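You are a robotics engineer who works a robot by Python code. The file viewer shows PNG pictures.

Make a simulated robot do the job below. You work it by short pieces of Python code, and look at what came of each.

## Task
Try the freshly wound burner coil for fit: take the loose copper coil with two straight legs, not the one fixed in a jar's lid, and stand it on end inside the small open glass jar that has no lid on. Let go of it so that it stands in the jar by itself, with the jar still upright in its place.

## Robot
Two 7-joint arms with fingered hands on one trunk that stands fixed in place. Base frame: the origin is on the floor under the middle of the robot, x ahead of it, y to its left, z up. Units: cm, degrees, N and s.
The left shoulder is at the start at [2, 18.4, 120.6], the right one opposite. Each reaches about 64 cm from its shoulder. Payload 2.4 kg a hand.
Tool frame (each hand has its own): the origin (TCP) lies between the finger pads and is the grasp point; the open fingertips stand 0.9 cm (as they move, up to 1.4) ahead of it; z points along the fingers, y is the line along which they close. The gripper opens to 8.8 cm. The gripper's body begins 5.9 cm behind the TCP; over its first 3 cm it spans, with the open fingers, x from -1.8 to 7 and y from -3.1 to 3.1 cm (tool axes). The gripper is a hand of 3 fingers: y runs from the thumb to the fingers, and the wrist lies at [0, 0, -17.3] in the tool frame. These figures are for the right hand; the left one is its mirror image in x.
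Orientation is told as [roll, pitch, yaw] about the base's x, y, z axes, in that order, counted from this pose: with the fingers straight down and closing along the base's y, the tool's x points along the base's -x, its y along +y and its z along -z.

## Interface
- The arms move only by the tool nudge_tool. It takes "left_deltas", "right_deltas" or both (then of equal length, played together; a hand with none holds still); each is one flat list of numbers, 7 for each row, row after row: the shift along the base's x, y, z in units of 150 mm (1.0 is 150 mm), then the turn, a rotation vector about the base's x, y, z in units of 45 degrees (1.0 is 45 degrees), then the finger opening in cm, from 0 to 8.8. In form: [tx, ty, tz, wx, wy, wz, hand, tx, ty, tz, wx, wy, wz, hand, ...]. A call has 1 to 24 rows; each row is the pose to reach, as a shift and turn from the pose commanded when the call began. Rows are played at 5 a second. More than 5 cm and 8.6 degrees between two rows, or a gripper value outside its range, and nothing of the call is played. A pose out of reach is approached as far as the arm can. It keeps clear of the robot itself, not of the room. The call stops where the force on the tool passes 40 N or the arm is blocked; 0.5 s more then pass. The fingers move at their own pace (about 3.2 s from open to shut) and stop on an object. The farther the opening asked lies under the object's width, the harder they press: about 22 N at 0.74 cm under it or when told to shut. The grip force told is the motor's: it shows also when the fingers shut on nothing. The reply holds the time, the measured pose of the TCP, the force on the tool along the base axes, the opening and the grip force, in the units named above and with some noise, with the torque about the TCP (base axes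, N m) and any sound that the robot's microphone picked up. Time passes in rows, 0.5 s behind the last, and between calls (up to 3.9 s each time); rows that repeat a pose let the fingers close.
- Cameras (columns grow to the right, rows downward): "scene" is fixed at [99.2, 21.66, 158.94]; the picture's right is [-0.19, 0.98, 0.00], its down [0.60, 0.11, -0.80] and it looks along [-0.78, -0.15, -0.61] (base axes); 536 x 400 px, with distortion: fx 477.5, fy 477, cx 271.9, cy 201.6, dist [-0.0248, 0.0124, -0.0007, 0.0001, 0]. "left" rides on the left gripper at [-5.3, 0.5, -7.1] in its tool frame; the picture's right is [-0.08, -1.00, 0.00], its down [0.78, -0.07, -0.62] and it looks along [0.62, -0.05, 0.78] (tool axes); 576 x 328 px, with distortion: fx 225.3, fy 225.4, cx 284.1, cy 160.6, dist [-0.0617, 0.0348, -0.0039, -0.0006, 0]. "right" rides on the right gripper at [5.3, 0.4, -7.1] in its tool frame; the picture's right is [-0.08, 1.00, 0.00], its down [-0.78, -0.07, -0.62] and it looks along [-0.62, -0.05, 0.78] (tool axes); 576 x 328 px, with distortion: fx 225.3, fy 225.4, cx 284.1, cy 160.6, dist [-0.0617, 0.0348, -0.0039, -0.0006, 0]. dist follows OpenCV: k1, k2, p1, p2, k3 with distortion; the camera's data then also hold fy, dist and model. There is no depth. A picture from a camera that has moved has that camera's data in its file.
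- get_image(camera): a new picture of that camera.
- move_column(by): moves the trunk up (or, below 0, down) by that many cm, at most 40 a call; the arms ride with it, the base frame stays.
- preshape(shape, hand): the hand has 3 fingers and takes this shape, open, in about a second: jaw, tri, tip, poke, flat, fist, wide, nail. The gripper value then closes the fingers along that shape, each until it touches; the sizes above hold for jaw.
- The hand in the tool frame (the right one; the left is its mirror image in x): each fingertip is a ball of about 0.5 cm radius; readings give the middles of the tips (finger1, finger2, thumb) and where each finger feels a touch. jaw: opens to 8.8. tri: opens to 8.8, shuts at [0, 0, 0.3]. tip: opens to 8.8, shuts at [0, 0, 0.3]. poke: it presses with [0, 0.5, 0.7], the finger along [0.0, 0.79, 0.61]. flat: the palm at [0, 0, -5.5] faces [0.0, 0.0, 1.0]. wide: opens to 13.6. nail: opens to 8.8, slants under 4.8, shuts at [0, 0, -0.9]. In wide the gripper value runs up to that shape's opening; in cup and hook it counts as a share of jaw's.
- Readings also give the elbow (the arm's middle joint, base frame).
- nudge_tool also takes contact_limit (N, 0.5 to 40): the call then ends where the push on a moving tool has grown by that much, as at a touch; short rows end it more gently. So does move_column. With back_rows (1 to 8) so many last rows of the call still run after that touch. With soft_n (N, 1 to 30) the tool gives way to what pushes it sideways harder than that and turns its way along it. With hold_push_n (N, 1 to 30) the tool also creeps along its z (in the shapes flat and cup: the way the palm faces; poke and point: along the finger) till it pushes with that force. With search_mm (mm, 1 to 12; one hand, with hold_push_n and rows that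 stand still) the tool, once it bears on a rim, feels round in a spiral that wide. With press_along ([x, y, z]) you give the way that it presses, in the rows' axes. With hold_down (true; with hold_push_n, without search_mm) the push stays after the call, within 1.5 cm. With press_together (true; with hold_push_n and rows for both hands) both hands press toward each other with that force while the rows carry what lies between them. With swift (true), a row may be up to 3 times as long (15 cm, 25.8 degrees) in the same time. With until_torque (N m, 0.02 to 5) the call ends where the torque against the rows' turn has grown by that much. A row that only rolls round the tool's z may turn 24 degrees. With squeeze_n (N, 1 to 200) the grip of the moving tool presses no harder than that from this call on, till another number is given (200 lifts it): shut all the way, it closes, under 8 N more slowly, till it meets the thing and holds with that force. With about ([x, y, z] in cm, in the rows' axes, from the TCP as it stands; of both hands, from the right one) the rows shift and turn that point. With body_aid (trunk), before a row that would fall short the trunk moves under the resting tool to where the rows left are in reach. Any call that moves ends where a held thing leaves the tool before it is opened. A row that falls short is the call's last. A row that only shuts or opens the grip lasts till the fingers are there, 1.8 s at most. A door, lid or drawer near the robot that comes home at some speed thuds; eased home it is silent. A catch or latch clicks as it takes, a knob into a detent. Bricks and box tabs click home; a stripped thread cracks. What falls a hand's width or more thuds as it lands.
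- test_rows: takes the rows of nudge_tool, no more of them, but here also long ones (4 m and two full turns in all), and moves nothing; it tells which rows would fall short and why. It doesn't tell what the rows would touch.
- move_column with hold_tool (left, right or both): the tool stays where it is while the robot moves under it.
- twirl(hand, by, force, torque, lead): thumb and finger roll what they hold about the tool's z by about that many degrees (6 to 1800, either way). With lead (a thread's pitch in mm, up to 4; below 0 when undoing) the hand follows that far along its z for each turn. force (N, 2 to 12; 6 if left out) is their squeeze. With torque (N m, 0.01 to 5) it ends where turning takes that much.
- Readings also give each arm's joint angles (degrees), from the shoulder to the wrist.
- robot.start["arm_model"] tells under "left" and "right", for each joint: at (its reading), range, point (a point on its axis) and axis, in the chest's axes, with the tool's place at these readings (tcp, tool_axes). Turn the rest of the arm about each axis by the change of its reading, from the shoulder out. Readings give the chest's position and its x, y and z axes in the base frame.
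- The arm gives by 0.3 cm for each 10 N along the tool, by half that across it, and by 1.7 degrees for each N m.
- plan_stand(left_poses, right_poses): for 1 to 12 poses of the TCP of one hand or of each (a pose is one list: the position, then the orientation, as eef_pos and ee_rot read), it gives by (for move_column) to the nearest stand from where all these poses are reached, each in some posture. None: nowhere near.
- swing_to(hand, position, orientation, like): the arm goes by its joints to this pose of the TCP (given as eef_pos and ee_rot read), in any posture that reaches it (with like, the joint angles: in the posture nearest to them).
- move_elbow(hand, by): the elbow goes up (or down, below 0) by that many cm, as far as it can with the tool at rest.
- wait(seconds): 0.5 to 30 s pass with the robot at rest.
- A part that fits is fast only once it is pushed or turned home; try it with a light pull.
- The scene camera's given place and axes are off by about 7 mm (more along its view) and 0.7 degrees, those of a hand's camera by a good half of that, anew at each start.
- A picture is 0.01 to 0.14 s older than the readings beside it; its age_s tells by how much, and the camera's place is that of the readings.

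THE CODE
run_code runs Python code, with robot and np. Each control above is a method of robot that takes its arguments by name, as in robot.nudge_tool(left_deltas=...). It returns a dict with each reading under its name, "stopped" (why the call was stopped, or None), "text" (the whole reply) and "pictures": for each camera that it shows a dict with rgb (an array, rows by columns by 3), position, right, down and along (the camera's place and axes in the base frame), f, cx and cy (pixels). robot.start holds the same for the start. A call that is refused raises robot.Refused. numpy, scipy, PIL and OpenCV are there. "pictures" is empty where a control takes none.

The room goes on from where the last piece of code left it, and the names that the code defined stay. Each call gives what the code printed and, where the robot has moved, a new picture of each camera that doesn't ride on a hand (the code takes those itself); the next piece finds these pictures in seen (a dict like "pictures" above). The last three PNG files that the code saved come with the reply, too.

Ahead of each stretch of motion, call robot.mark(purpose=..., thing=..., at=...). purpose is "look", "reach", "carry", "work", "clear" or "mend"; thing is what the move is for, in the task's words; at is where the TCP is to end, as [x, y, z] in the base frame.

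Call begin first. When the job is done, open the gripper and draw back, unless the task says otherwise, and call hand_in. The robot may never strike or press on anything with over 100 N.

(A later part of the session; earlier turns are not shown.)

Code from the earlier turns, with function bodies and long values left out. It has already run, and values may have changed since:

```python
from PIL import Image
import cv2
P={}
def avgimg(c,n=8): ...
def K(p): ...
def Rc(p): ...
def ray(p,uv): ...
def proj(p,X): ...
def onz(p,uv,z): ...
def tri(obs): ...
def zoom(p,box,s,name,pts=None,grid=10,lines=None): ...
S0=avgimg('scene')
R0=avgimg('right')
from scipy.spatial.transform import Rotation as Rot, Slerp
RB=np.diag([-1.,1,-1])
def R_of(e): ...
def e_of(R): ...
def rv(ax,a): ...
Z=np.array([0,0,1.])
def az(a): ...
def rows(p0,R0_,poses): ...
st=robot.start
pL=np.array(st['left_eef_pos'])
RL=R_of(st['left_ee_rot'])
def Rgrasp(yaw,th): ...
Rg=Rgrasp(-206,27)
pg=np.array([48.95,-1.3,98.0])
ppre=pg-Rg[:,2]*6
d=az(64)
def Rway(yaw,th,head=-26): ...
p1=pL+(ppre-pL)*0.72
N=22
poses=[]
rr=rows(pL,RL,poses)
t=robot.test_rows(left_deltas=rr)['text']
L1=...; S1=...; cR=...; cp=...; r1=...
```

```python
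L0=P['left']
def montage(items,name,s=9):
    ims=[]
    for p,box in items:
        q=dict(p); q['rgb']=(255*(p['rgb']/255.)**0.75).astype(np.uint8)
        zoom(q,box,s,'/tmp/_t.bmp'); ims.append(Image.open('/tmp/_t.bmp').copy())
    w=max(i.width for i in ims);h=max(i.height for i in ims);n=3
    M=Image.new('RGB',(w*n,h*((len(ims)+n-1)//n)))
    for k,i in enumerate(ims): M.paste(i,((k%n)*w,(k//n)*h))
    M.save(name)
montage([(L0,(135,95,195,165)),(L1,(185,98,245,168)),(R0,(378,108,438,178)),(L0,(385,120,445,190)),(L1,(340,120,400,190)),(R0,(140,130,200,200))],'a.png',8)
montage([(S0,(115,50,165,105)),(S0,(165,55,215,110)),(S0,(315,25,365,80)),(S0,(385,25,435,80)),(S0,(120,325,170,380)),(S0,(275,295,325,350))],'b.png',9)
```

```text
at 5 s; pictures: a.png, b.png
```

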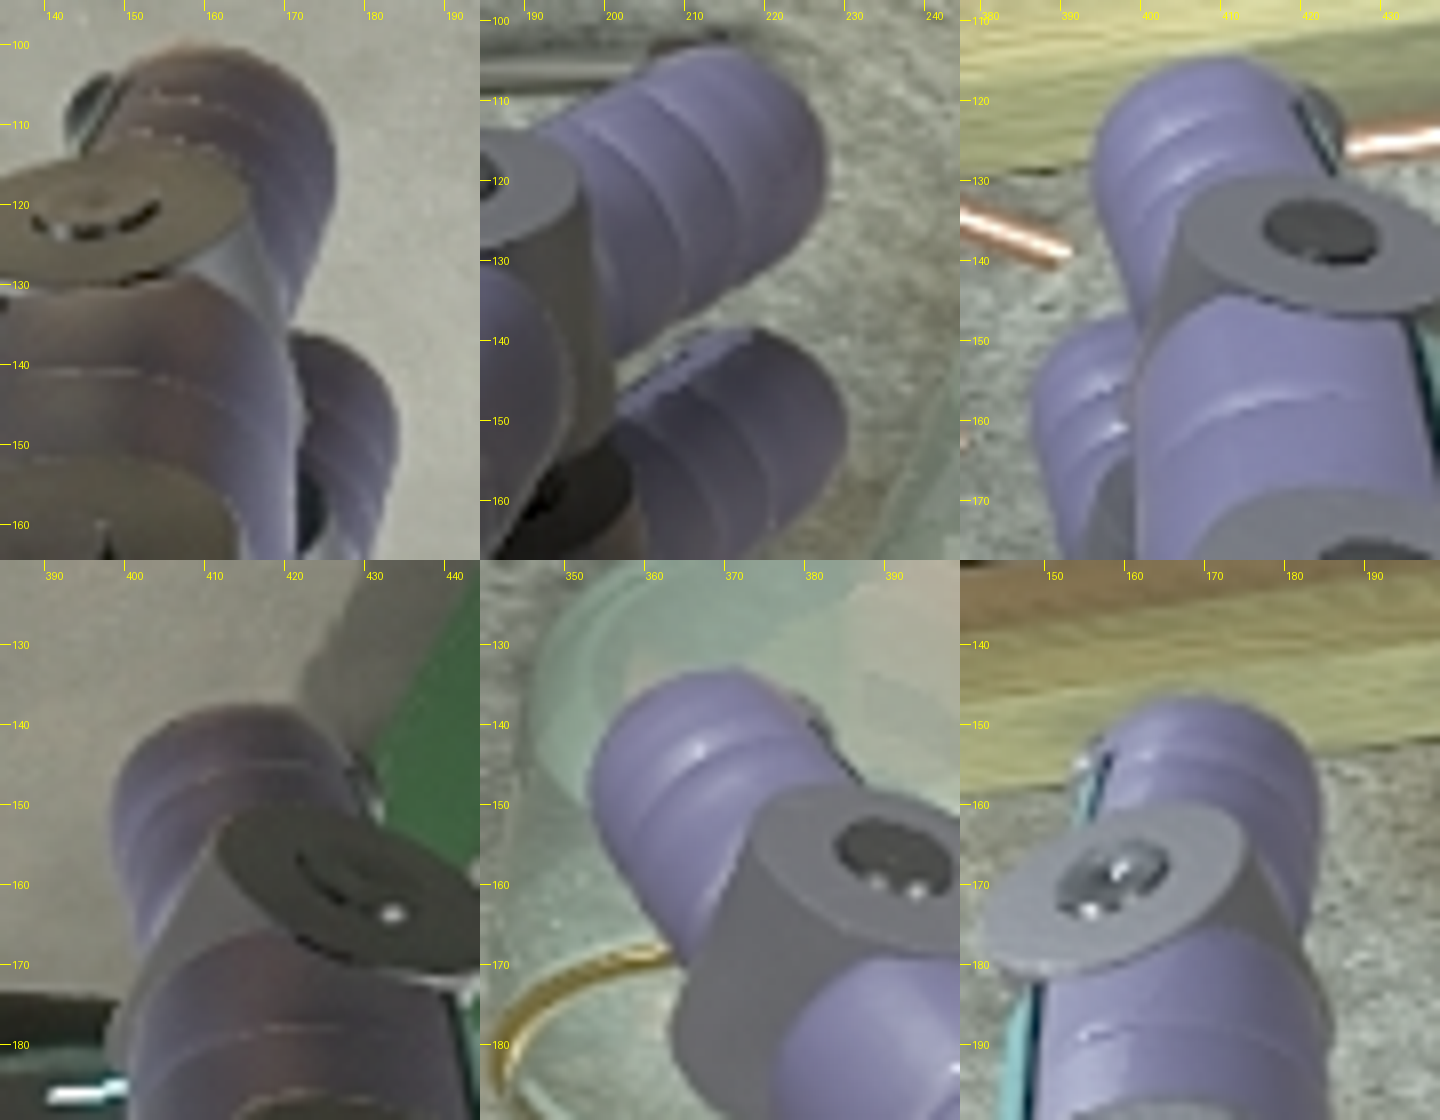

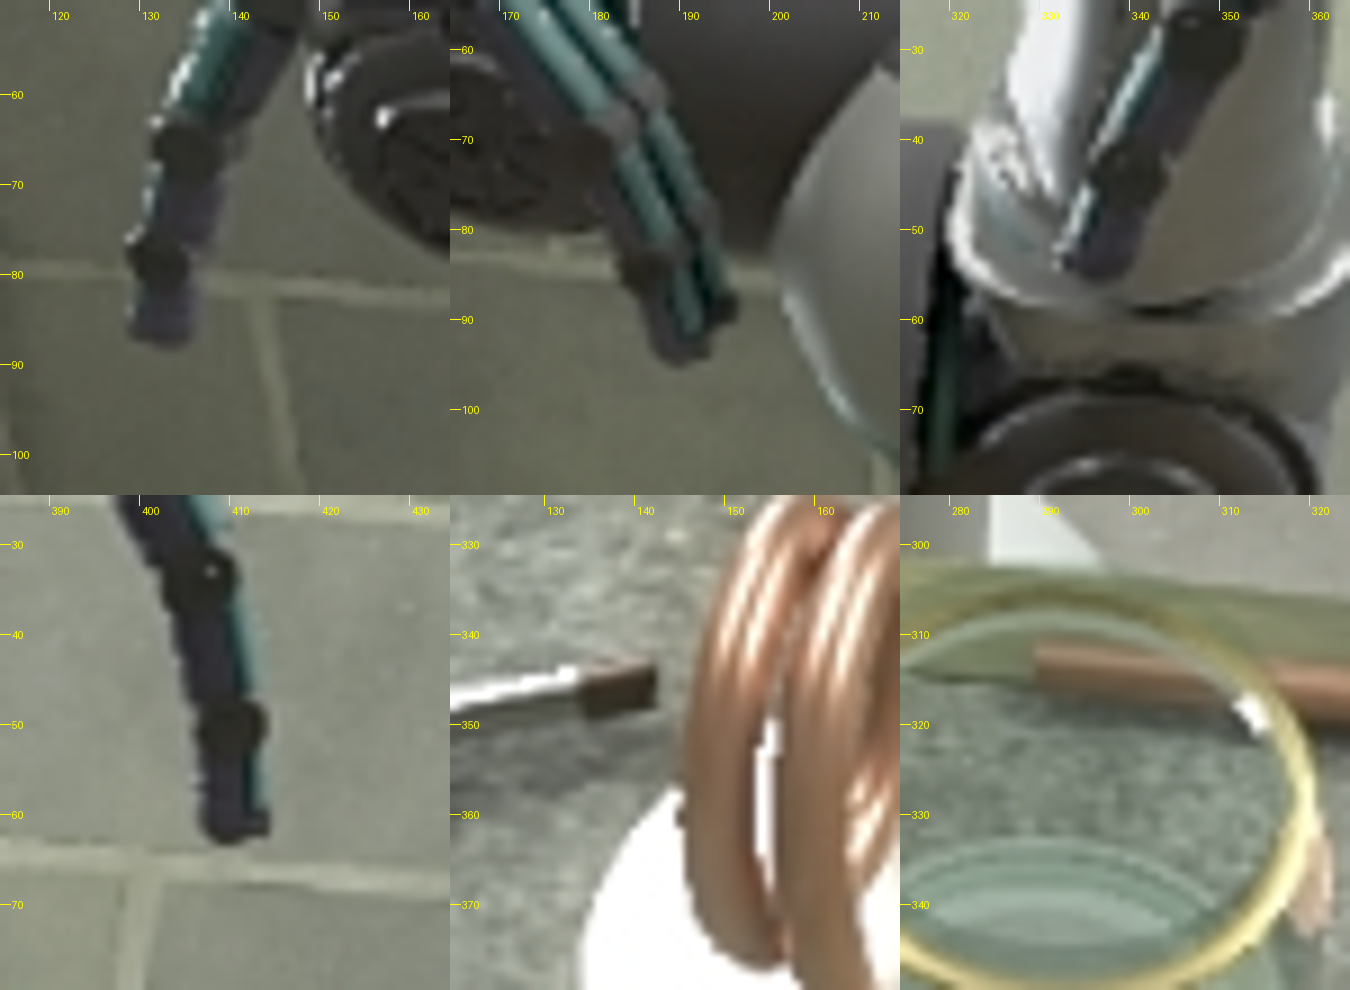

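```python
from scipy.optimize import least_squares
def zp(pts,u0,v0,s): return np.array(pts,float)/s+np.array([u0-.5,v0-.5])
def corr(p,c):
    M=Rc(p); q=dict(p)
    q['position']=np.array(p['position'])+M.T@c[:3]
    M2=Rot.from_rotvec(np.radians(c[3:])).as_matrix()@M
    q['right'],q['down'],q['along']=M2; return q
def rays(p,uv):
    n=cv2.undistortPoints(np.array(uv,float).reshape(-1,1,2),K(p),np.array(p['dist'],float))[:,0]
    d=np.c_[n,np.ones(len(n))]@Rc(p); return np.array(p['position'],float),d/np.linalg.norm(d,axis=1)[:,None]
# coil frame: X along legs, Y to the left of X (near side), Z up
def coil_local(g):
    R_,pit,rt,Lg=g
    t=np.linspace(0,3*np.pi,73)
    H=np.c_[-R_*np.sin(t),R_*np.cos(t),pit*(t/(2*np.pi)-.75)]
    return np.vstack([H[0]+[Lg,0,0],H,H[-1]+[Lg,0,0]])
def coil_world(x,g): return coil_local(g)@Rot.from_euler('xyz',x[3:6],degrees=True).as_matrix().T+x[:3]
def raydist(p,uv,C):
    o,D=rays(p,uv); A=C[:-1]-o;B=C[1:]-C[:-1]
    Ap=A[None]-(D@A.T)[...,None]*D[:,None];Bp=B[None]-(D@B.T)[...,None]*D[:,None]
    t=np.clip(-(Ap*Bp).sum(-1)/((Bp*Bp).sum(-1)+1e-12),0,1)
    dd=np.linalg.norm(Ap+t[...,None]*Bp,axis=-1); return dd.min(1),p['f']/np.linalg.norm(C.mean(0)-o)
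def circ(c,r): t=np.linspace(0,2*np.pi,73); return np.c_[c[0]+r*np.cos(t),c[1]+r*np.sin(t),c[2]+0*t]
silL1=zp([(370,88),(470,105),(565,152),(700,262),(900,424),(1160,630),(1115,708),(900,538),(680,365),(660,420),(662,480),(620,570),(520,618),(450,615),(460,648),(650,782),(855,928),(820,988),(600,835),(400,695),(240,582),(165,490),(127,350),(150,260),(200,182),(280,110),(340,277),(450,298),(540,360),(583,440),(560,515),(490,538),(390,518),(300,445),(260,350)],220,15,9)
silS=zp([(305,114),(400,142),(455,200),(490,226),(640,312),(775,390),(755,432),(620,355),(480,277),(455,310),(410,365),(365,390),(400,425),(580,540),(560,597),(420,510),(290,428),(230,410),(170,365),(135,290),(140,215),(200,145),(305,203),(380,222),(415,265),(370,325),(310,355),(250,332),(240,222)],170,275,9)
silR=zp([(430,166),(520,182),(680,243),(820,298),(805,335),(680,285),(570,247),(565,295),(530,365),(470,402),(480,425),(700,507),(685,545),(520,488),(360,435),(300,385),(277,310),(300,230),(360,182),(440,240),(500,255),(518,300),(470,355),(400,372),(345,355),(330,315),(370,258)],300,105,9)
goldS=zp([(1095,283),(1220,308),(1320,395),(1350,480),(1315,595),(1210,668),(1100,685),(980,660),(885,580),(857,480),(885,380),(975,308)],170,275,9)
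goldL=zp([(260,695),(200,710),(150,742),(123,790),(140,830),(200,877),(280,908),(360,921),(410,922)],325,70,7)
goldR=zp([(1300,563),(1350,575),(1385,615)],300,105,9)
botS=zp([(1090,978),(980,955),(1200,955),(900,900),(1285,890)],170,275,9)
botL=zp([(400,305),(300,318),(220,362),(500,318),(580,355)],325,70,7)
def tipsW(r,h,t=None):
    t=np.array(r[h+'_fingertips'] if t is None else t); return np.array(r[h+'_eef_pos'])+t@R_of(r[h+'_ee_rot']).T
def tipsC(p,h,t):
    # tool-frame points via the camera's own nominal mount
    sg=-1 if h=='left' else 1
    Mt=Rc({'right':[-0.0835,sg*0.9965,0],'down':[-sg*0.781,-0.066,-0.621],'along':[-sg*0.619,-0.052,0.784]})
    pt=np.array([sg*5.3,0.45,-7.15])
    return p['position']+((np.array(t)-pt)@Mt.T)@Rc(p)
to=[[-.8,4.9,.32],[.8,4.9,.32],[0,-4.98,.32]];tr=[[.8,4.9,.32],[-.8,4.9,.32],[0,-4.98,.32]];t5=[[-.78,3.0,.35],[.8,3.0,.35],[0,-3.08,.3]]
tipobs=[('L',L0,tipsC(L0,'left',to),[(162,114.5),(171.5,148.5),(413,151)],1.2),
('L',L1,tipsC(L1,'left',t5),[(213.5,117.5),(218,150.8),(367.3,146.8)],1.2),
('R',R0,tipsC(R0,'right',tr),[(408.5,128.7),(399,159.5),(170,159.5)],1.2),
('S',S0,tipsW(st,'right',tr)[[2,1]],[(133,84.5),(189.5,91.5)],.8),
('S',S0,tipsW(st,'left',to)[[2,0]],[(337,52),(410,59.5)],.8),
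('S',S1,tipsW(r1,'left',t5)[[2,1]],[(260,218.3),(221.5,209.8)],.8)]
print(tipsC(L1,'left',t5)-tipsW(r1,'left',t5),tipsC(R0,'right',tr)-tipsW(st,'right',tr))
coilobs=[('S',S0,silS,[(255,320.3),(233,337.7)]),('L',L1,silL1,[(346.4,89),(313,121)]),('R',R0,silR,[(390.3,139.8),(377,163.2)])]
goldobs=[('S',S0,goldS),('L',L1,goldL),('R',R0,goldR)]
botobs=[('S',S0,botS),('L',L1,botL)]
ptobs=[[('S',S0,(289.5,313.8)),('L',L1,(406.8,86.8))],[('S',S0,(142.3,345.8)),('R',R0,(312,176.7))]]
def res(x):
    cc={'S':x[0:6],'L':x[6:12],'R':x[12:18]};out=[x[0:6]/[.4,.4,.7,.4,.4,.4],x[6:12]/.27,x[12:18]/.27]
    for k,p,X,uv,sg in tipobs: out.append(((proj(corr(p,cc[k]),X)-uv)/sg).ravel())
    C=coil_world(x[18:24],x[24:28])
    for k,p,sil,ends in coilobs:
        q=corr(p,cc[k]);dd,sc=raydist(q,sil,C);out.append((dd-x[26])*sc/.6)
        for e,X in zip(ends,C[[0,-1]]):
            if e is not None: out.append((proj(q,X)[0]-e)/.6)
    for k,p,uv in goldobs:
        o,D=rays(corr(p,cc[k]),uv);X=o+D*((x[30]-o[2])/D[:,2])[:,None];out.append((np.linalg.norm(X[:,:2]-x[28:30],axis=1)-x[31])/.1)
    for k,p,uv in botobs:
        o,D=rays(corr(p,cc[k]),uv);X=o+D*((x[32]-o[2])/D[:,2])[:,None];out.append((np.linalg.norm(X[:,:2]-x[28:30],axis=1)-x[33])/.15)
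    for i,ob in enumerate(ptobs):
        for k,p,uv in ob: out.append((proj(corr(p,cc[k]),x[34+3*i:37+3*i])[0]-uv)/.7)
    return np.concatenate(out)
x0=np.r_[np.zeros(18),50.1,1,98.2,0,0,64,2.5,1,.4,8.3,56.5,16.3,103.5,3.8,97.3,4.1,50,15,97.5,59.7,-5.4,98]
sol=least_squares(res,x0,loss='soft_l1');X=sol.x
sd=np.sqrt(np.diag(np.linalg.inv(sol.jac.T@sol.jac)))
def show():
    print('rms',np.sqrt(np.mean(sol.fun**2)))
    for n,a,b in [('S',0,6),('L',6,12),('R',12,18),('coil',18,24),('geom',24,28),('jar',28,34),('pts',34,40)]: print(n,X[a:b],'+-',sd[a:b])
    C=coil_world(X[18:24],X[24:28]);print(C[[0,1,13,25,37,49,61,73,74]])
show()
C=coil_world(X[18:24],X[24:28])
zoom(L1,(220,15,430,220),5,'a.png',lines=[proj(corr(L1,X[6:12]),c_) for c_ in [C,circ(X[28:31],X[31]),circ([X[28],X[29],X[32]],X[33])]])
zoom(S0,(170,275,335,395),8,'b.png',lines=[proj(corr(S0,X[0:6]),c_) for c_ in [C,circ(X[28:31],X[31]),circ([X[28],X[29],X[32]],X[33])]])
```

```text
[[-0.07  0.16  0.14]
 [-0.07  0.17  0.13]
 [-0.08  0.16  0.14]] [[-0.08 -0.04  0.1 ]
 [-0.08 -0.04  0.1 ]
 [-0.08 -0.04  0.09]]
rms 0.5397662330796259
S [ 0.24  0.12  0.47  0.09 -0.33  0.24] +- [0.31 0.29 0.2  0.23 0.23 0.13]
L [-0.27  0.31  0.28 -0.14  0.29 -0.02] +- [0.06 0.05 0.05 0.26 0.29 0.18]
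R [-0.04 -0.18 -0.22  0.32 -0.03  0.23] +- [0.05 0.05 0.06 0.17 0.14 0.21]
coil [50.21  1.57 98.01  4.76 -0.35 65.16] +- [0.09 0.07 0.11 0.73 0.37 0.32]
geom [2.56 1.15 0.46 8.59] +- [0.02 0.04 0.01 0.06]
jar [ 57.05  17.09 104.45   3.83  97.04   3.99] +- [0.1  0.09 0.09 0.03 0.28 0.18]
pts [49.02 15.74 97.44 59.69 -4.97 97.9 ] +- [0.11 0.1  0.15 0.15 0.13 0.19]
[[51.44 10.47 97.42]
 [47.83  2.68 97.36]
 [49.09 -0.72 97.42]
 [52.5   0.52 97.51]
 [51.28  3.89 98.02]
 [47.91  2.63 98.51]
 [49.17 -0.77 98.56]
 [52.58  0.47 98.65]
 [56.19  8.26 98.71]]
at 5 s; pictures: a.png, b.png
```

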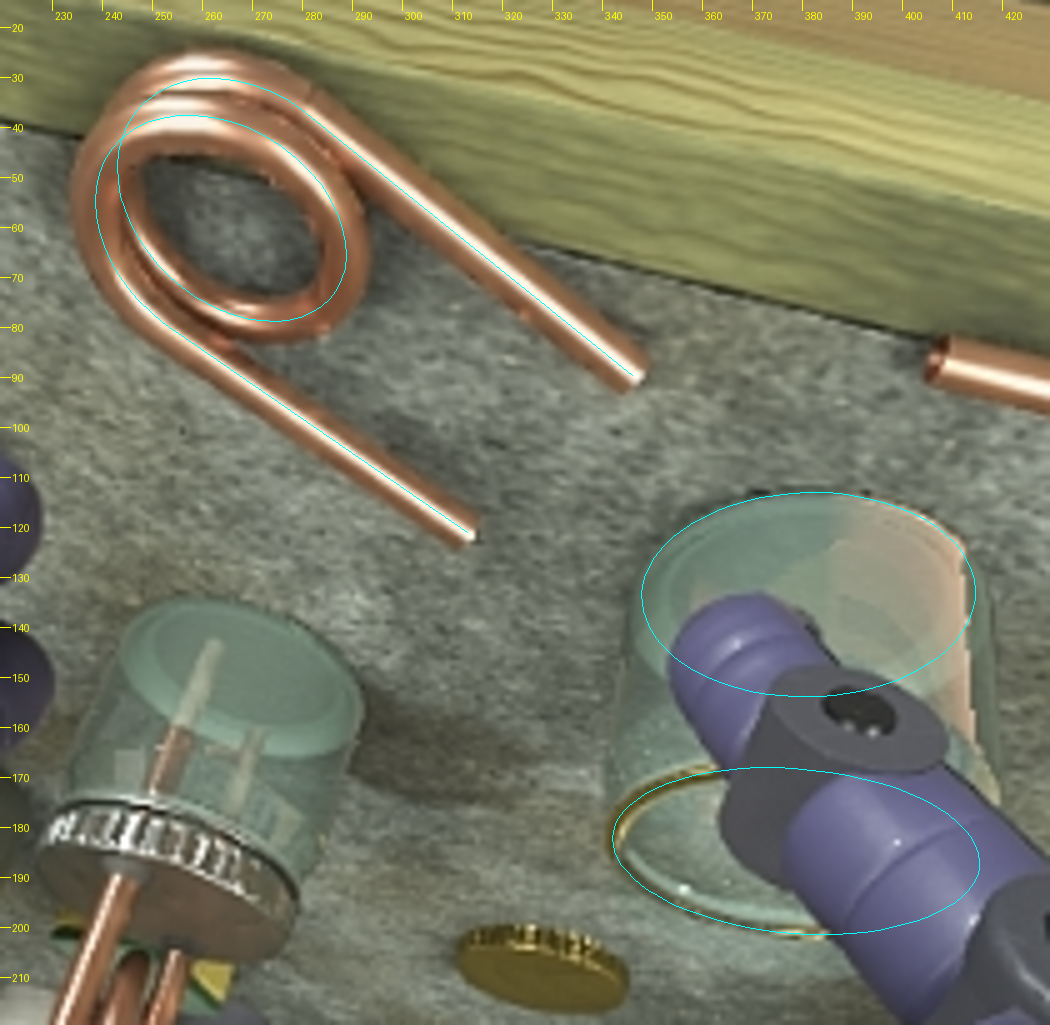

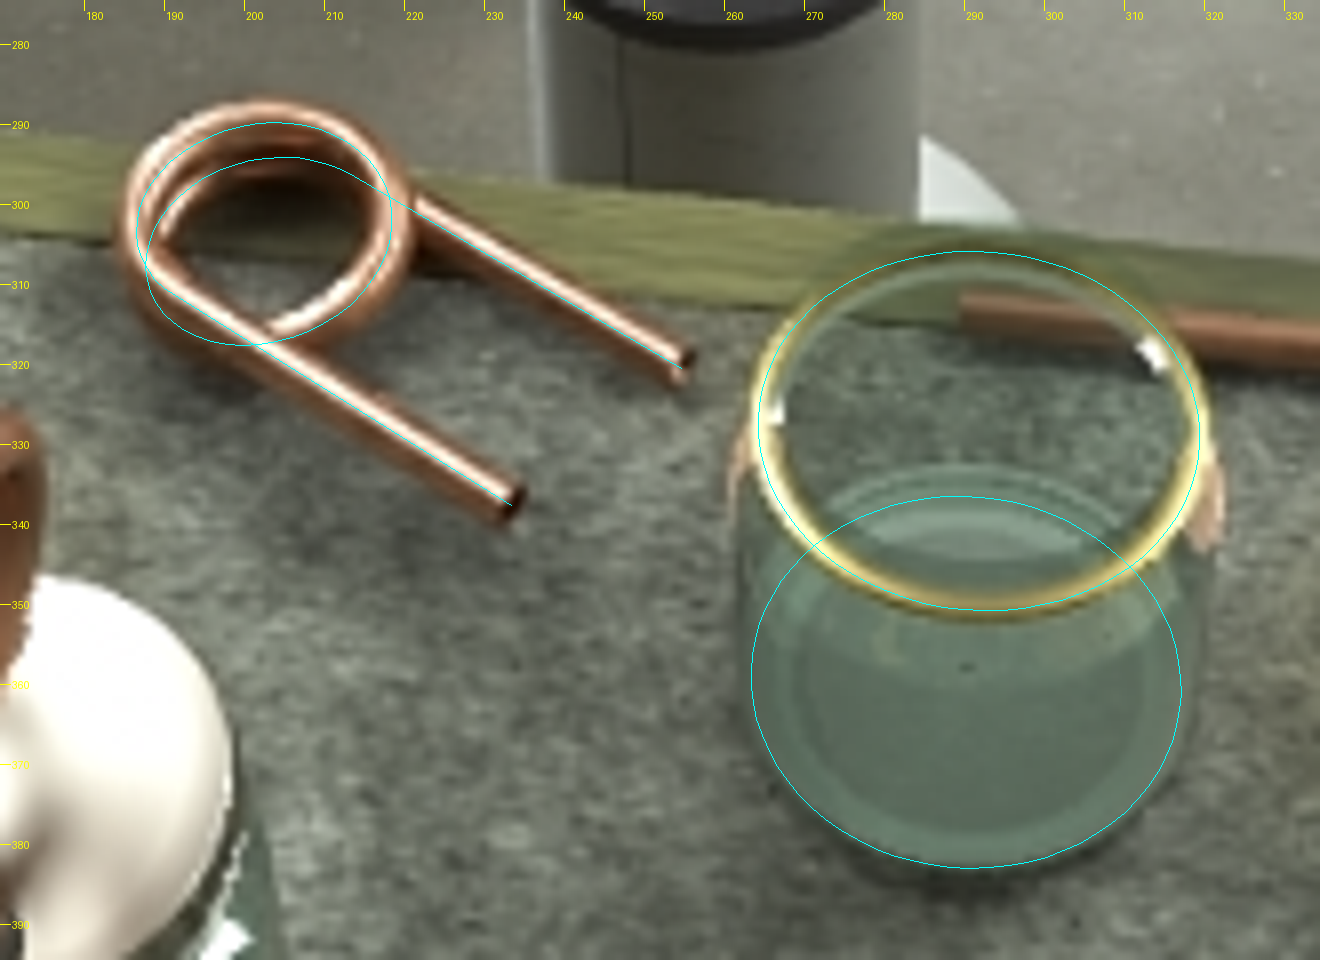

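```python
def path(pa,Ra,wa,pb,Rb,wb,n):
    sl=Slerp([0,1],Rot.from_matrix([Ra,Rb]))
    return [(pa+(pb-pa)*s,sl(s).as_matrix(),wa+(wb-wa)*s) for s in np.linspace(0,1,n+1)[1:]]
hd=X[23]-90
pinch=(C[13]+C[61])/2
Rg=rv(az(hd),10)@Rway(hd-180,27,hd)
print(Rg)
pg=pinch+Z*0.15-Rg@[0,-0.04,0.33]
ppre=pg-4.5*np.array([0.4,-0.15,-0.9])
poses=path(cp,cR,4.6,ppre,Rg,2.6,7)
t=robot.test_rows(left_deltas=rows(cp,cR,poses+[(pg,Rg,2.6)]))['text'];print(t)
if t.startswith('every row'):
    robot.mark(purpose='reach',thing='loose copper coil',at=[float(x) for x in pg])
    r=robot.nudge_tool(left_deltas=rows(cp,cR,poses));print(r['text'])
    cp,cR=poses[-1][0],poses[-1][1];print(cp,e_of(cR))
    L2=avgimg('left');S2=avgimg('scene');r2=r
    zoom(L2,(180,40,480,240),5,'a.png',lines=[proj(corr(L2,X[6:12]),C)],pts=proj(corr(L2,X[6:12]),tipsW(r2,'left')))
    zoom(S2,(140,190,280,345),7,'b.png',pts=proj(corr(S2,X[0:6]),tipsW(r2,'left')))
```

```text
[[ 0.78 -0.41  0.48]
 [-0.45 -0.89 -0.05]
 [ 0.45 -0.17 -0.88]]
every row is in reach
left fingertips at the last pose, as now bent (base frame): [[47.2, -3.2, 97.1], [48.5, -3.9, 97.8], [50.3, 1.9, 98.6]]
time: 7.0
left_eef_pos: [47.14, -0.06, 102.51]
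left_ee_rot: [-11.4, 26.4, 149.9]
left_contact_force: [0.4, 0.2, 0.6]
left_wrist_torque: [0.04, 0.01, -0.02]
left_width: 2.57
left_grip_force: 0.0
left_shape: jaw
left_fingertips: [[-0.76, 1.84, 0.24], [0.77, 1.81, 0.31], [-0.02, -1.69, 0.17]]
left_joint angles: [119.2, -16.4, 21.7, 68.5, -42.8, -28.1, -61.1]
left_elbow: [23.01, 11.01, 129.45]
right_eef_pos: [31.45, -8.74, 126.79]
right_ee_rot: [0.0, 0.0, 0.0]
right_contact_force: [0.0, 0.7, -0.4]
right_wrist_torque: [0.0, -0.03, -0.02]
right_width: 8.81
right_grip_force: 0.1
right_shape: jaw
right_fingertips: [[0.84, 4.84, 0.4], [-0.83, 4.89, 0.37], [-0.06, -4.92, 0.32]]
right_joint angles: [159.6, 7.7, 35.9, 78.8, -17.8, -88.5, -57.1]
right_elbow: [12.42, -20.2, 142.28]
left joints allow a turn about the tool's z of: [120.0, -250.0]
trunk travel left (down, up): [-41.9, 41.1]
chest position: [-0.03, -0.02, 120.59]
chest axes: [[1.0, 0.0, -0.0003], [0.0, 1.0, 0.0], [0.0003, 0.0, 1.0]]
[ 47.16  -0.09 102.48] [-11.19  26.56 150.1 ]
at 7 s; pictures: scene, a.png, b.png
```

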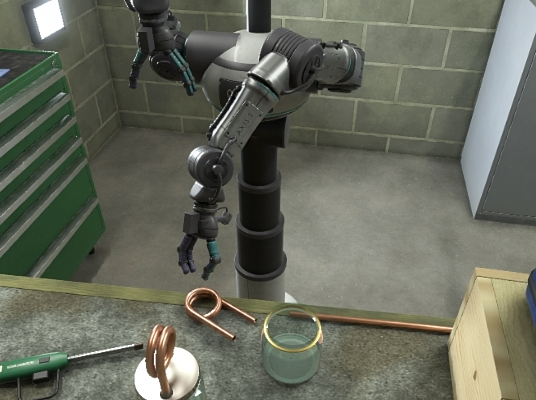

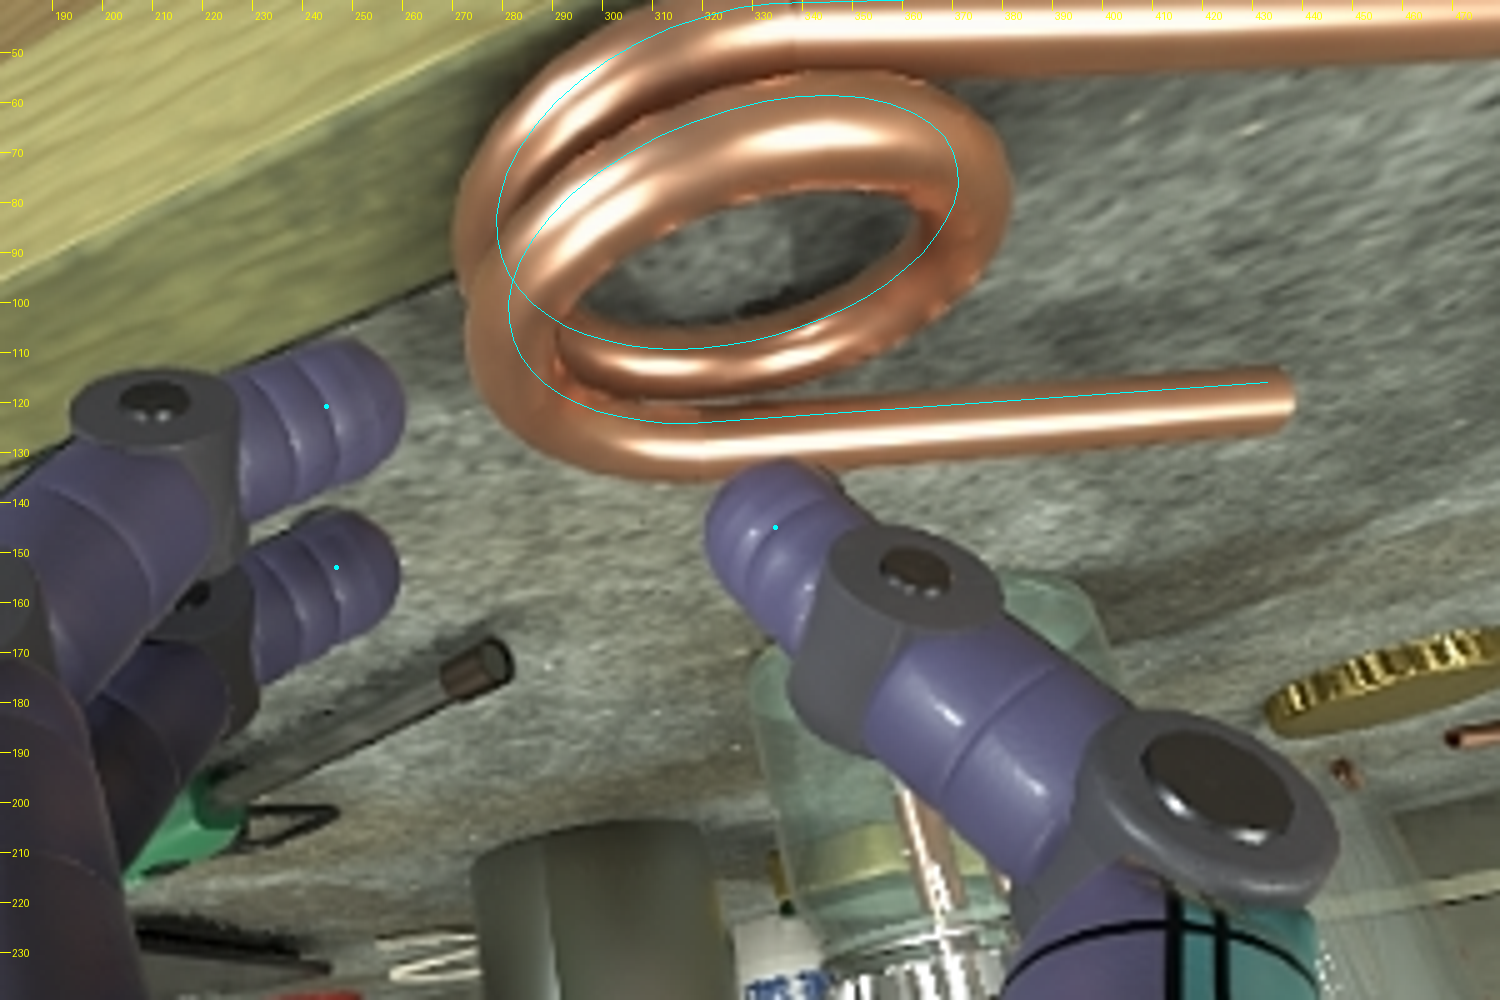

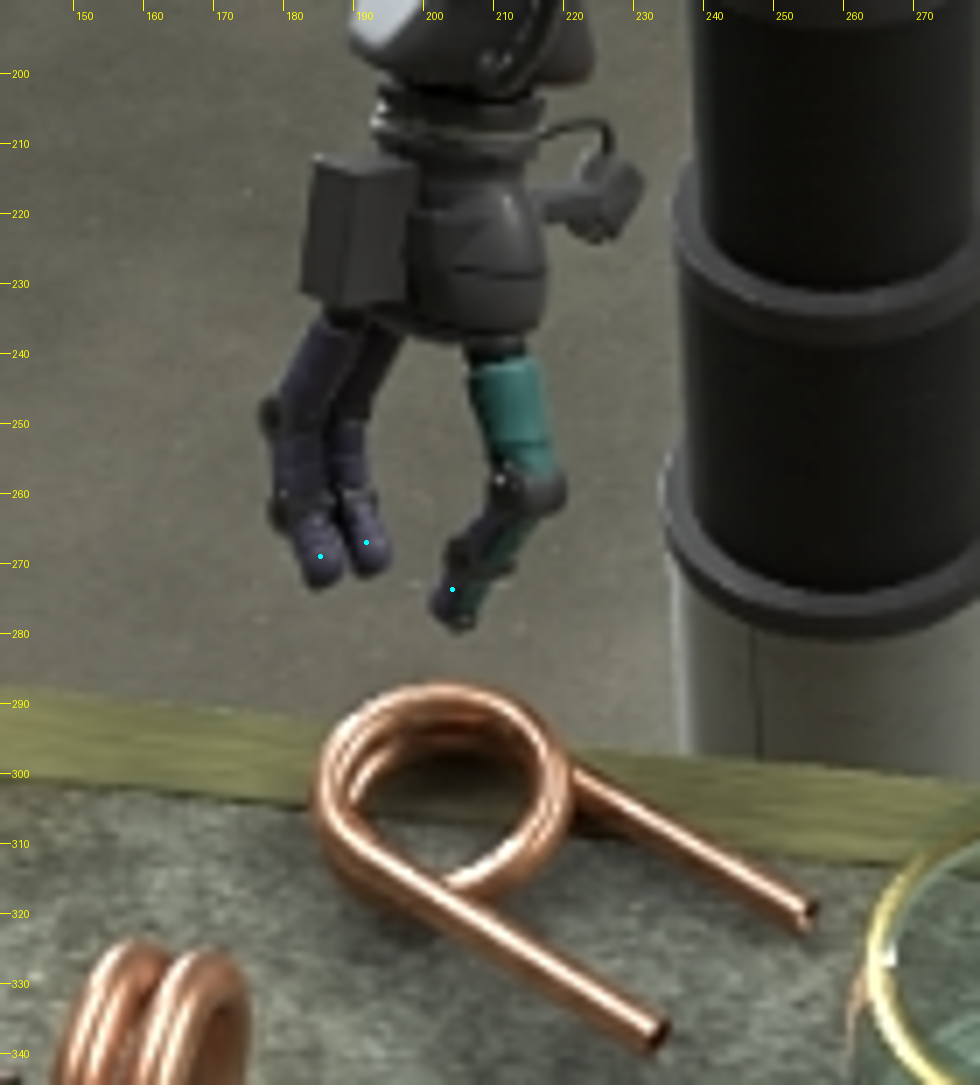

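```python
silL2=zp([(560,45),(490,130),(455,225),(466,340),(510,425),(600,470),(680,483),(900,465),(1100,447),(1270,433),(1270,367),(1100,378),(900,391),(850,371),(950,305),(1010,190),(985,115),(1000,77),(1200,70),(1480,57),(850,190),(760,197),(680,226),(600,275),(620,318),(700,325),(800,303),(880,265),(918,215)],180,40,5)
coilobs.append(('L',L2,silL2,[None,None]))
ptobs[1].append(('L',L2,(278.5,171.5)))
t26=[[-.78,1.8,.28],[.78,1.8,.28],[0,-1.76,.2]]
tipobs[0]=('L',L0,tipsW(st,'left',to),tipobs[0][3],1.5)
tipobs[1]=('L',L1,tipsW(r1,'left',t5),tipobs[1][3],2)
tipobs[2]=('R',R0,tipsW(st,'right',tr),tipobs[2][3],1.5)
tipobs.append(('L',L2,tipsW(r2,'left',t26),[(246.5,121),(246.8,153.3),(334,144.5)],2))
tipobs.append(('S',S2,tipsW(r2,'left',t26),[(192,268.8),(185.2,270.3),(204,276)],.8))
sol=least_squares(res,X,loss='soft_l1');X=sol.x
sd=np.sqrt(np.diag(np.linalg.inv(sol.jac.T@sol.jac)));show()
C=coil_world(X[18:24],X[24:28])
for p,r in [(L0,st),(L1,r1),(L2,r2)]:
    R=R_of(r['left_ee_rot']);print(R.T@(p['position']-r['left_eef_pos']),(Rc(p)@R).round(3).tolist())
def intool(p,r,uv,x):
    R=R_of(r['left_ee_rot']);o,d=ray(corr(p,X[6:12]),uv);o=R.T@(o-r['left_eef_pos']);d=R.T@d;return o+d*(x-o[0])/d[0]
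for p,r,uvs in [(L0,st,[(430,161),(437,211)]),(L1,r1,[(391,157),(445,205)]),(L2,r2,[(362.5,153.5),(423,196.5)])]:
    print([intool(p,r,uv,-.75) for uv in uvs])
zoom(L2,(180,10,540,240),4,'a.png',lines=[proj(corr(L2,X[6:12]),C)],pts=proj(corr(L2,X[6:12]),tipsW(r2,'left')))
```

```text
rms 0.7107291183303871
S [ 0.06  0.2   0.79 -0.08 -0.41 -0.03] +- [0.29 0.31 0.19 0.23 0.23 0.12]
L [-0.27  0.18  0.27  0.2   0.61  0.28] +- [0.05 0.04 0.05 0.14 0.21 0.18]
R [ 0.02 -0.19 -0.11  0.42  0.04  0.29] +- [0.05 0.05 0.07 0.13 0.1  0.24]
coil [50.1   1.48 98.3   5.93  0.13 65.01] +- [0.06 0.03 0.05 0.44 0.28 0.33]
geom [2.53 1.2  0.47 8.51] +- [0.01 0.02 0.01 0.05]
jar [ 56.92  16.89 104.54   3.81  97.19   3.97] +- [0.1  0.06 0.07 0.03 0.28 0.18]
pts [48.95 15.5  97.6  59.47 -5.16 98.28] +- [0.11 0.08 0.13 0.15 0.11 0.11]
[[51.33 10.29 97.65]
 [47.73  2.58 97.67]
 [48.98 -0.79 97.71]
 [52.35  0.43 97.74]
 [51.17  3.77 98.3 ]
 [47.85  2.53 98.86]
 [49.09 -0.84 98.9 ]
 [52.47  0.38 98.94]
 [56.06  8.09 98.92]]
[-5.25  0.39 -7.17] [[-0.083, -0.997, -0.0], [0.782, -0.065, -0.62], [0.617, -0.051, 0.785]]
[-5.29  0.33 -7.34] [[-0.086, -0.996, -0.001], [0.782, -0.067, -0.62], [0.618, -0.054, 0.784]]
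[-5.33  0.44 -7.22] [[-0.085, -0.996, 0.002], [0.779, -0.068, -0.623], [0.621, -0.051, 0.782]]
[array([-0.75, -4.48, -1.31]), array([-0.75, -3.57, -3.45])]
[array([-0.75, -3.28, -1.35]), array([-0.75, -4.04, -3.37])]
[array([-0.75, -2.21, -1.14]), array([-0.75, -3.45, -2.96])]
at 7 s; pictures: a.png
```

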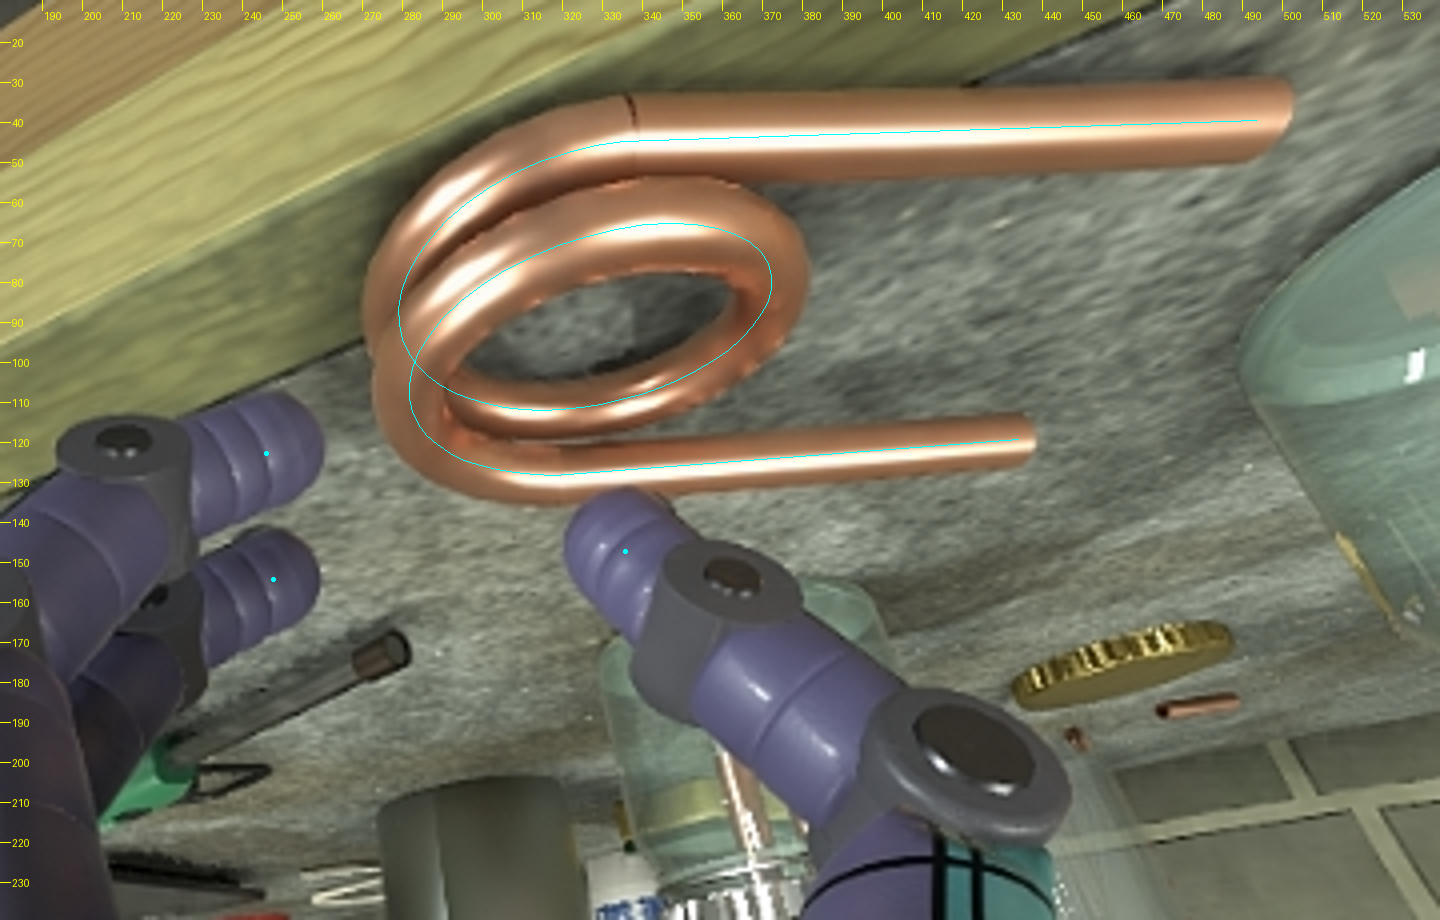

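```python
pinch=(C[13]+C[61])/2
pg=pinch+Z*0.12-Rg@[0,0,0.28]
poses=path(cp,cR,2.6,pg,Rg,2.6,4)
robot.mark(purpose='reach',thing='loose copper coil',at=[float(x) for x in pg])
r=robot.nudge_tool(left_deltas=rows(cp,cR,poses),contact_limit=5)
def brief(r): print('stopped',r['stopped']);print('\n'.join(l for l in r['text'].split('\n') if not l.startswith(('right','chest a','trunk'))))
brief(r);print(pg)
if r['stopped'] is None:
    cp,cR=pg,Rg
    r=robot.nudge_tool(left_deltas=[0,0,0,0,0,0,0.]);brief(r)
L3=avgimg('left');S3=avgimg('scene');r3=r
zoom(L3,(150,40,540,260),4,'a.png',lines=[proj(corr(L3,X[6:12]),C)],pts=proj(corr(L3,X[6:12]),tipsW(r3,'left')))
zoom(S3,(140,220,280,355),7,'b.png',pts=proj(corr(S3,X[0:6]),tipsW(r3,'left')))
```

```text
stopped None
time: 9.0
left_eef_pos: [48.85, -0.86, 98.52]
left_ee_rot: [-11.3, 26.5, 150.0]
left_contact_force: [0.2, -0.7, 0.9]
left_wrist_torque: [0.0, 0.06, -0.03]
left_width: 2.62
left_grip_force: 0.1
left_shape: jaw
left_fingertips: [[-0.76, 1.84, 0.24], [0.77, 1.81, 0.31], [-0.02, -1.9, 0.24]]
left_touch: [[-1.06, 1.72, 0.84], -, -]
left_joint angles: [107.2, -18.4, 19.9, 54.6, -43.4, -30.2, -63.7]
left_elbow: [24.05, 9.98, 125.09]
left joints allow a turn about the tool's z of: [120.0, -240.0]
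chest position: [-0.05, -0.01, 120.59]
[48.9  -0.8  98.67]
stopped None
time: 10.8
left_eef_pos: [48.85, -0.85, 98.48]
left_ee_rot: [-11.3, 26.5, 150.1]
left_contact_force: [-0.9, -0.5, 0.7]
left_mean force: [-0.15, -0.28, 1.02]
left_wrist_torque: [0.0, 0.03, 0.03]
left_width: 0.33
left_grip_force: 15.8
left_shape: jaw
left_fingertips: [[-0.81, 0.8, 0.23], [0.81, 0.76, 0.24], [0.02, -0.35, 0.11]]
left_touch: [[-0.75, 0.6, 0.4], [0.72, 0.52, 0.11], [0.0, -0.29, 0.16]]
left_joint angles: [107.2, -18.3, 19.9, 54.6, -43.4, -30.2, -63.6]
left_elbow: [24.05, 9.98, 125.09]
left joints allow a turn about the tool's z of: [120.0, -240.0]
chest position: [-0.03, -0.02, 120.59]
at 11 s; pictures: scene, a.png, b.png
```

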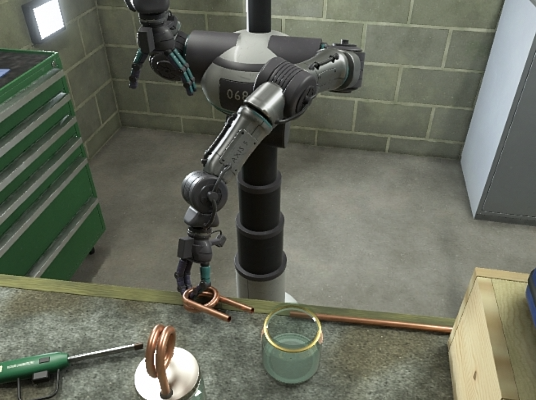

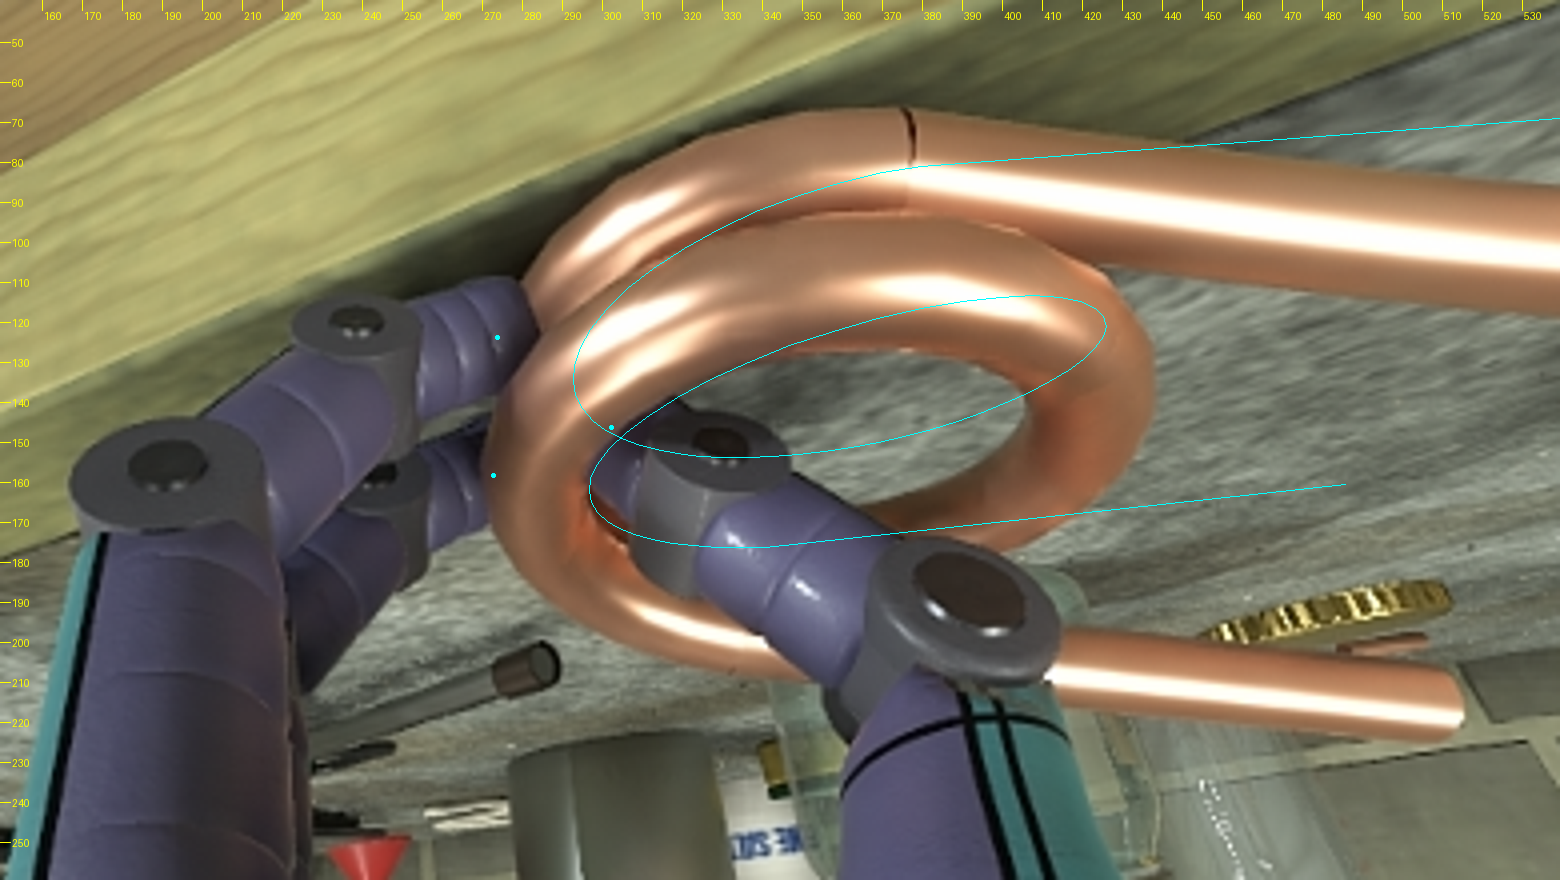

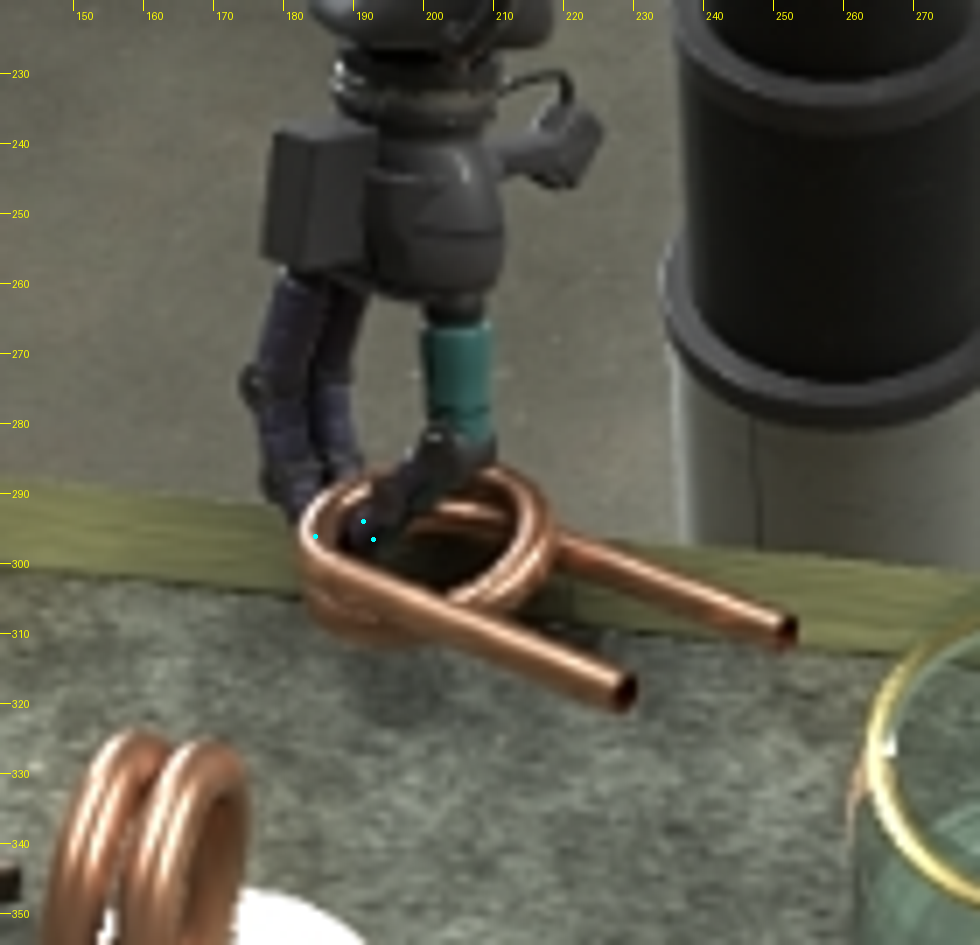

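```python
G=X[24:28].copy();cS=X[0:6].copy();cL=X[6:12].copy();jar=X[28:30].copy()
def fitcoil(obs,x0):
    def f(x):
        Cc=coil_world(x,G);out=[]
        for q,sil,ends,sg in obs:
            dd,sc=raydist(q,sil,Cc);out.append((dd-G[2])*sc/sg)
            for e,Xe in zip(ends,Cc[[0,-1]]):
                if e is not None: out.append((proj(q,Xe)[0]-e)/sg)
        return np.concatenate(out)
    s=least_squares(f,x0,loss='soft_l1');print('rms',np.sqrt(np.mean(s.fun**2)),s.x);return s.x
silL3=zp([(560,235),(650,165),(760,120),(880,106),(1100,135),(1300,158),(1550,185),(1550,315),(1350,292),(1150,270),(1155,380),(1110,485),(1010,548),(1100,630),(1400,665),(1400,738),(1100,712),(750,676),(600,630),(500,540),(483,450),(700,380),(850,350),(980,370),(1027,415),(960,480)],150,40,4)
silS3=zp([(298,535),(325,492),(540,490),(600,545),(700,578),(700,613),(600,577),(520,600),(380,645),(320,622),(560,648),(550,688)],140,220,7)
x3=fitcoil([(corr(L3,cL),silL3,[None,None],2),(corr(S3,cS),silS3,[(252,309.7),(228.8,318)],.7)],np.r_[50,1.3,99,-8,-14,65])
C3=coil_world(x3,G)
def inhand(x,r):
    R=R_of(r['left_ee_rot']);return R.T@(x[:3]-r['left_eef_pos']),R.T@Rot.from_euler('xyz',x[3:6],degrees=True).as_matrix()
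hp,hR=inhand(x3,r3);print(hp);print(hR);print('lowest',C3[:,2].min()-G[2])
zoom(L3,(150,40,576,260),3,'a.png',lines=[proj(corr(L3,cL),C3)])
zoom(S3,(140,220,340,395),6,'b.png',lines=[proj(corr(S3,cS),c_) for c_ in [C3,circ([*jar,105.3],3.8),circ([*jar,97.8],3.9)]])
zoom(L1,(325,100,440,220),8,'c.png',lines=[proj(corr(L1,cL),c_) for c_ in [circ([*jar,105.3],3.8)]])
```

```text
rms 0.6044700246140357 [ 49.62   1.06  98.91  -6.31 -13.18  65.71]
[-0.06 -2.1  -0.1 ]
[[ 0.02 -0.94  0.35]
 [-1.    0.    0.05]
 [-0.05 -0.35 -0.93]]
lowest 97.11005028751076
at 11 s; pictures: a.png, b.png, c.png
```

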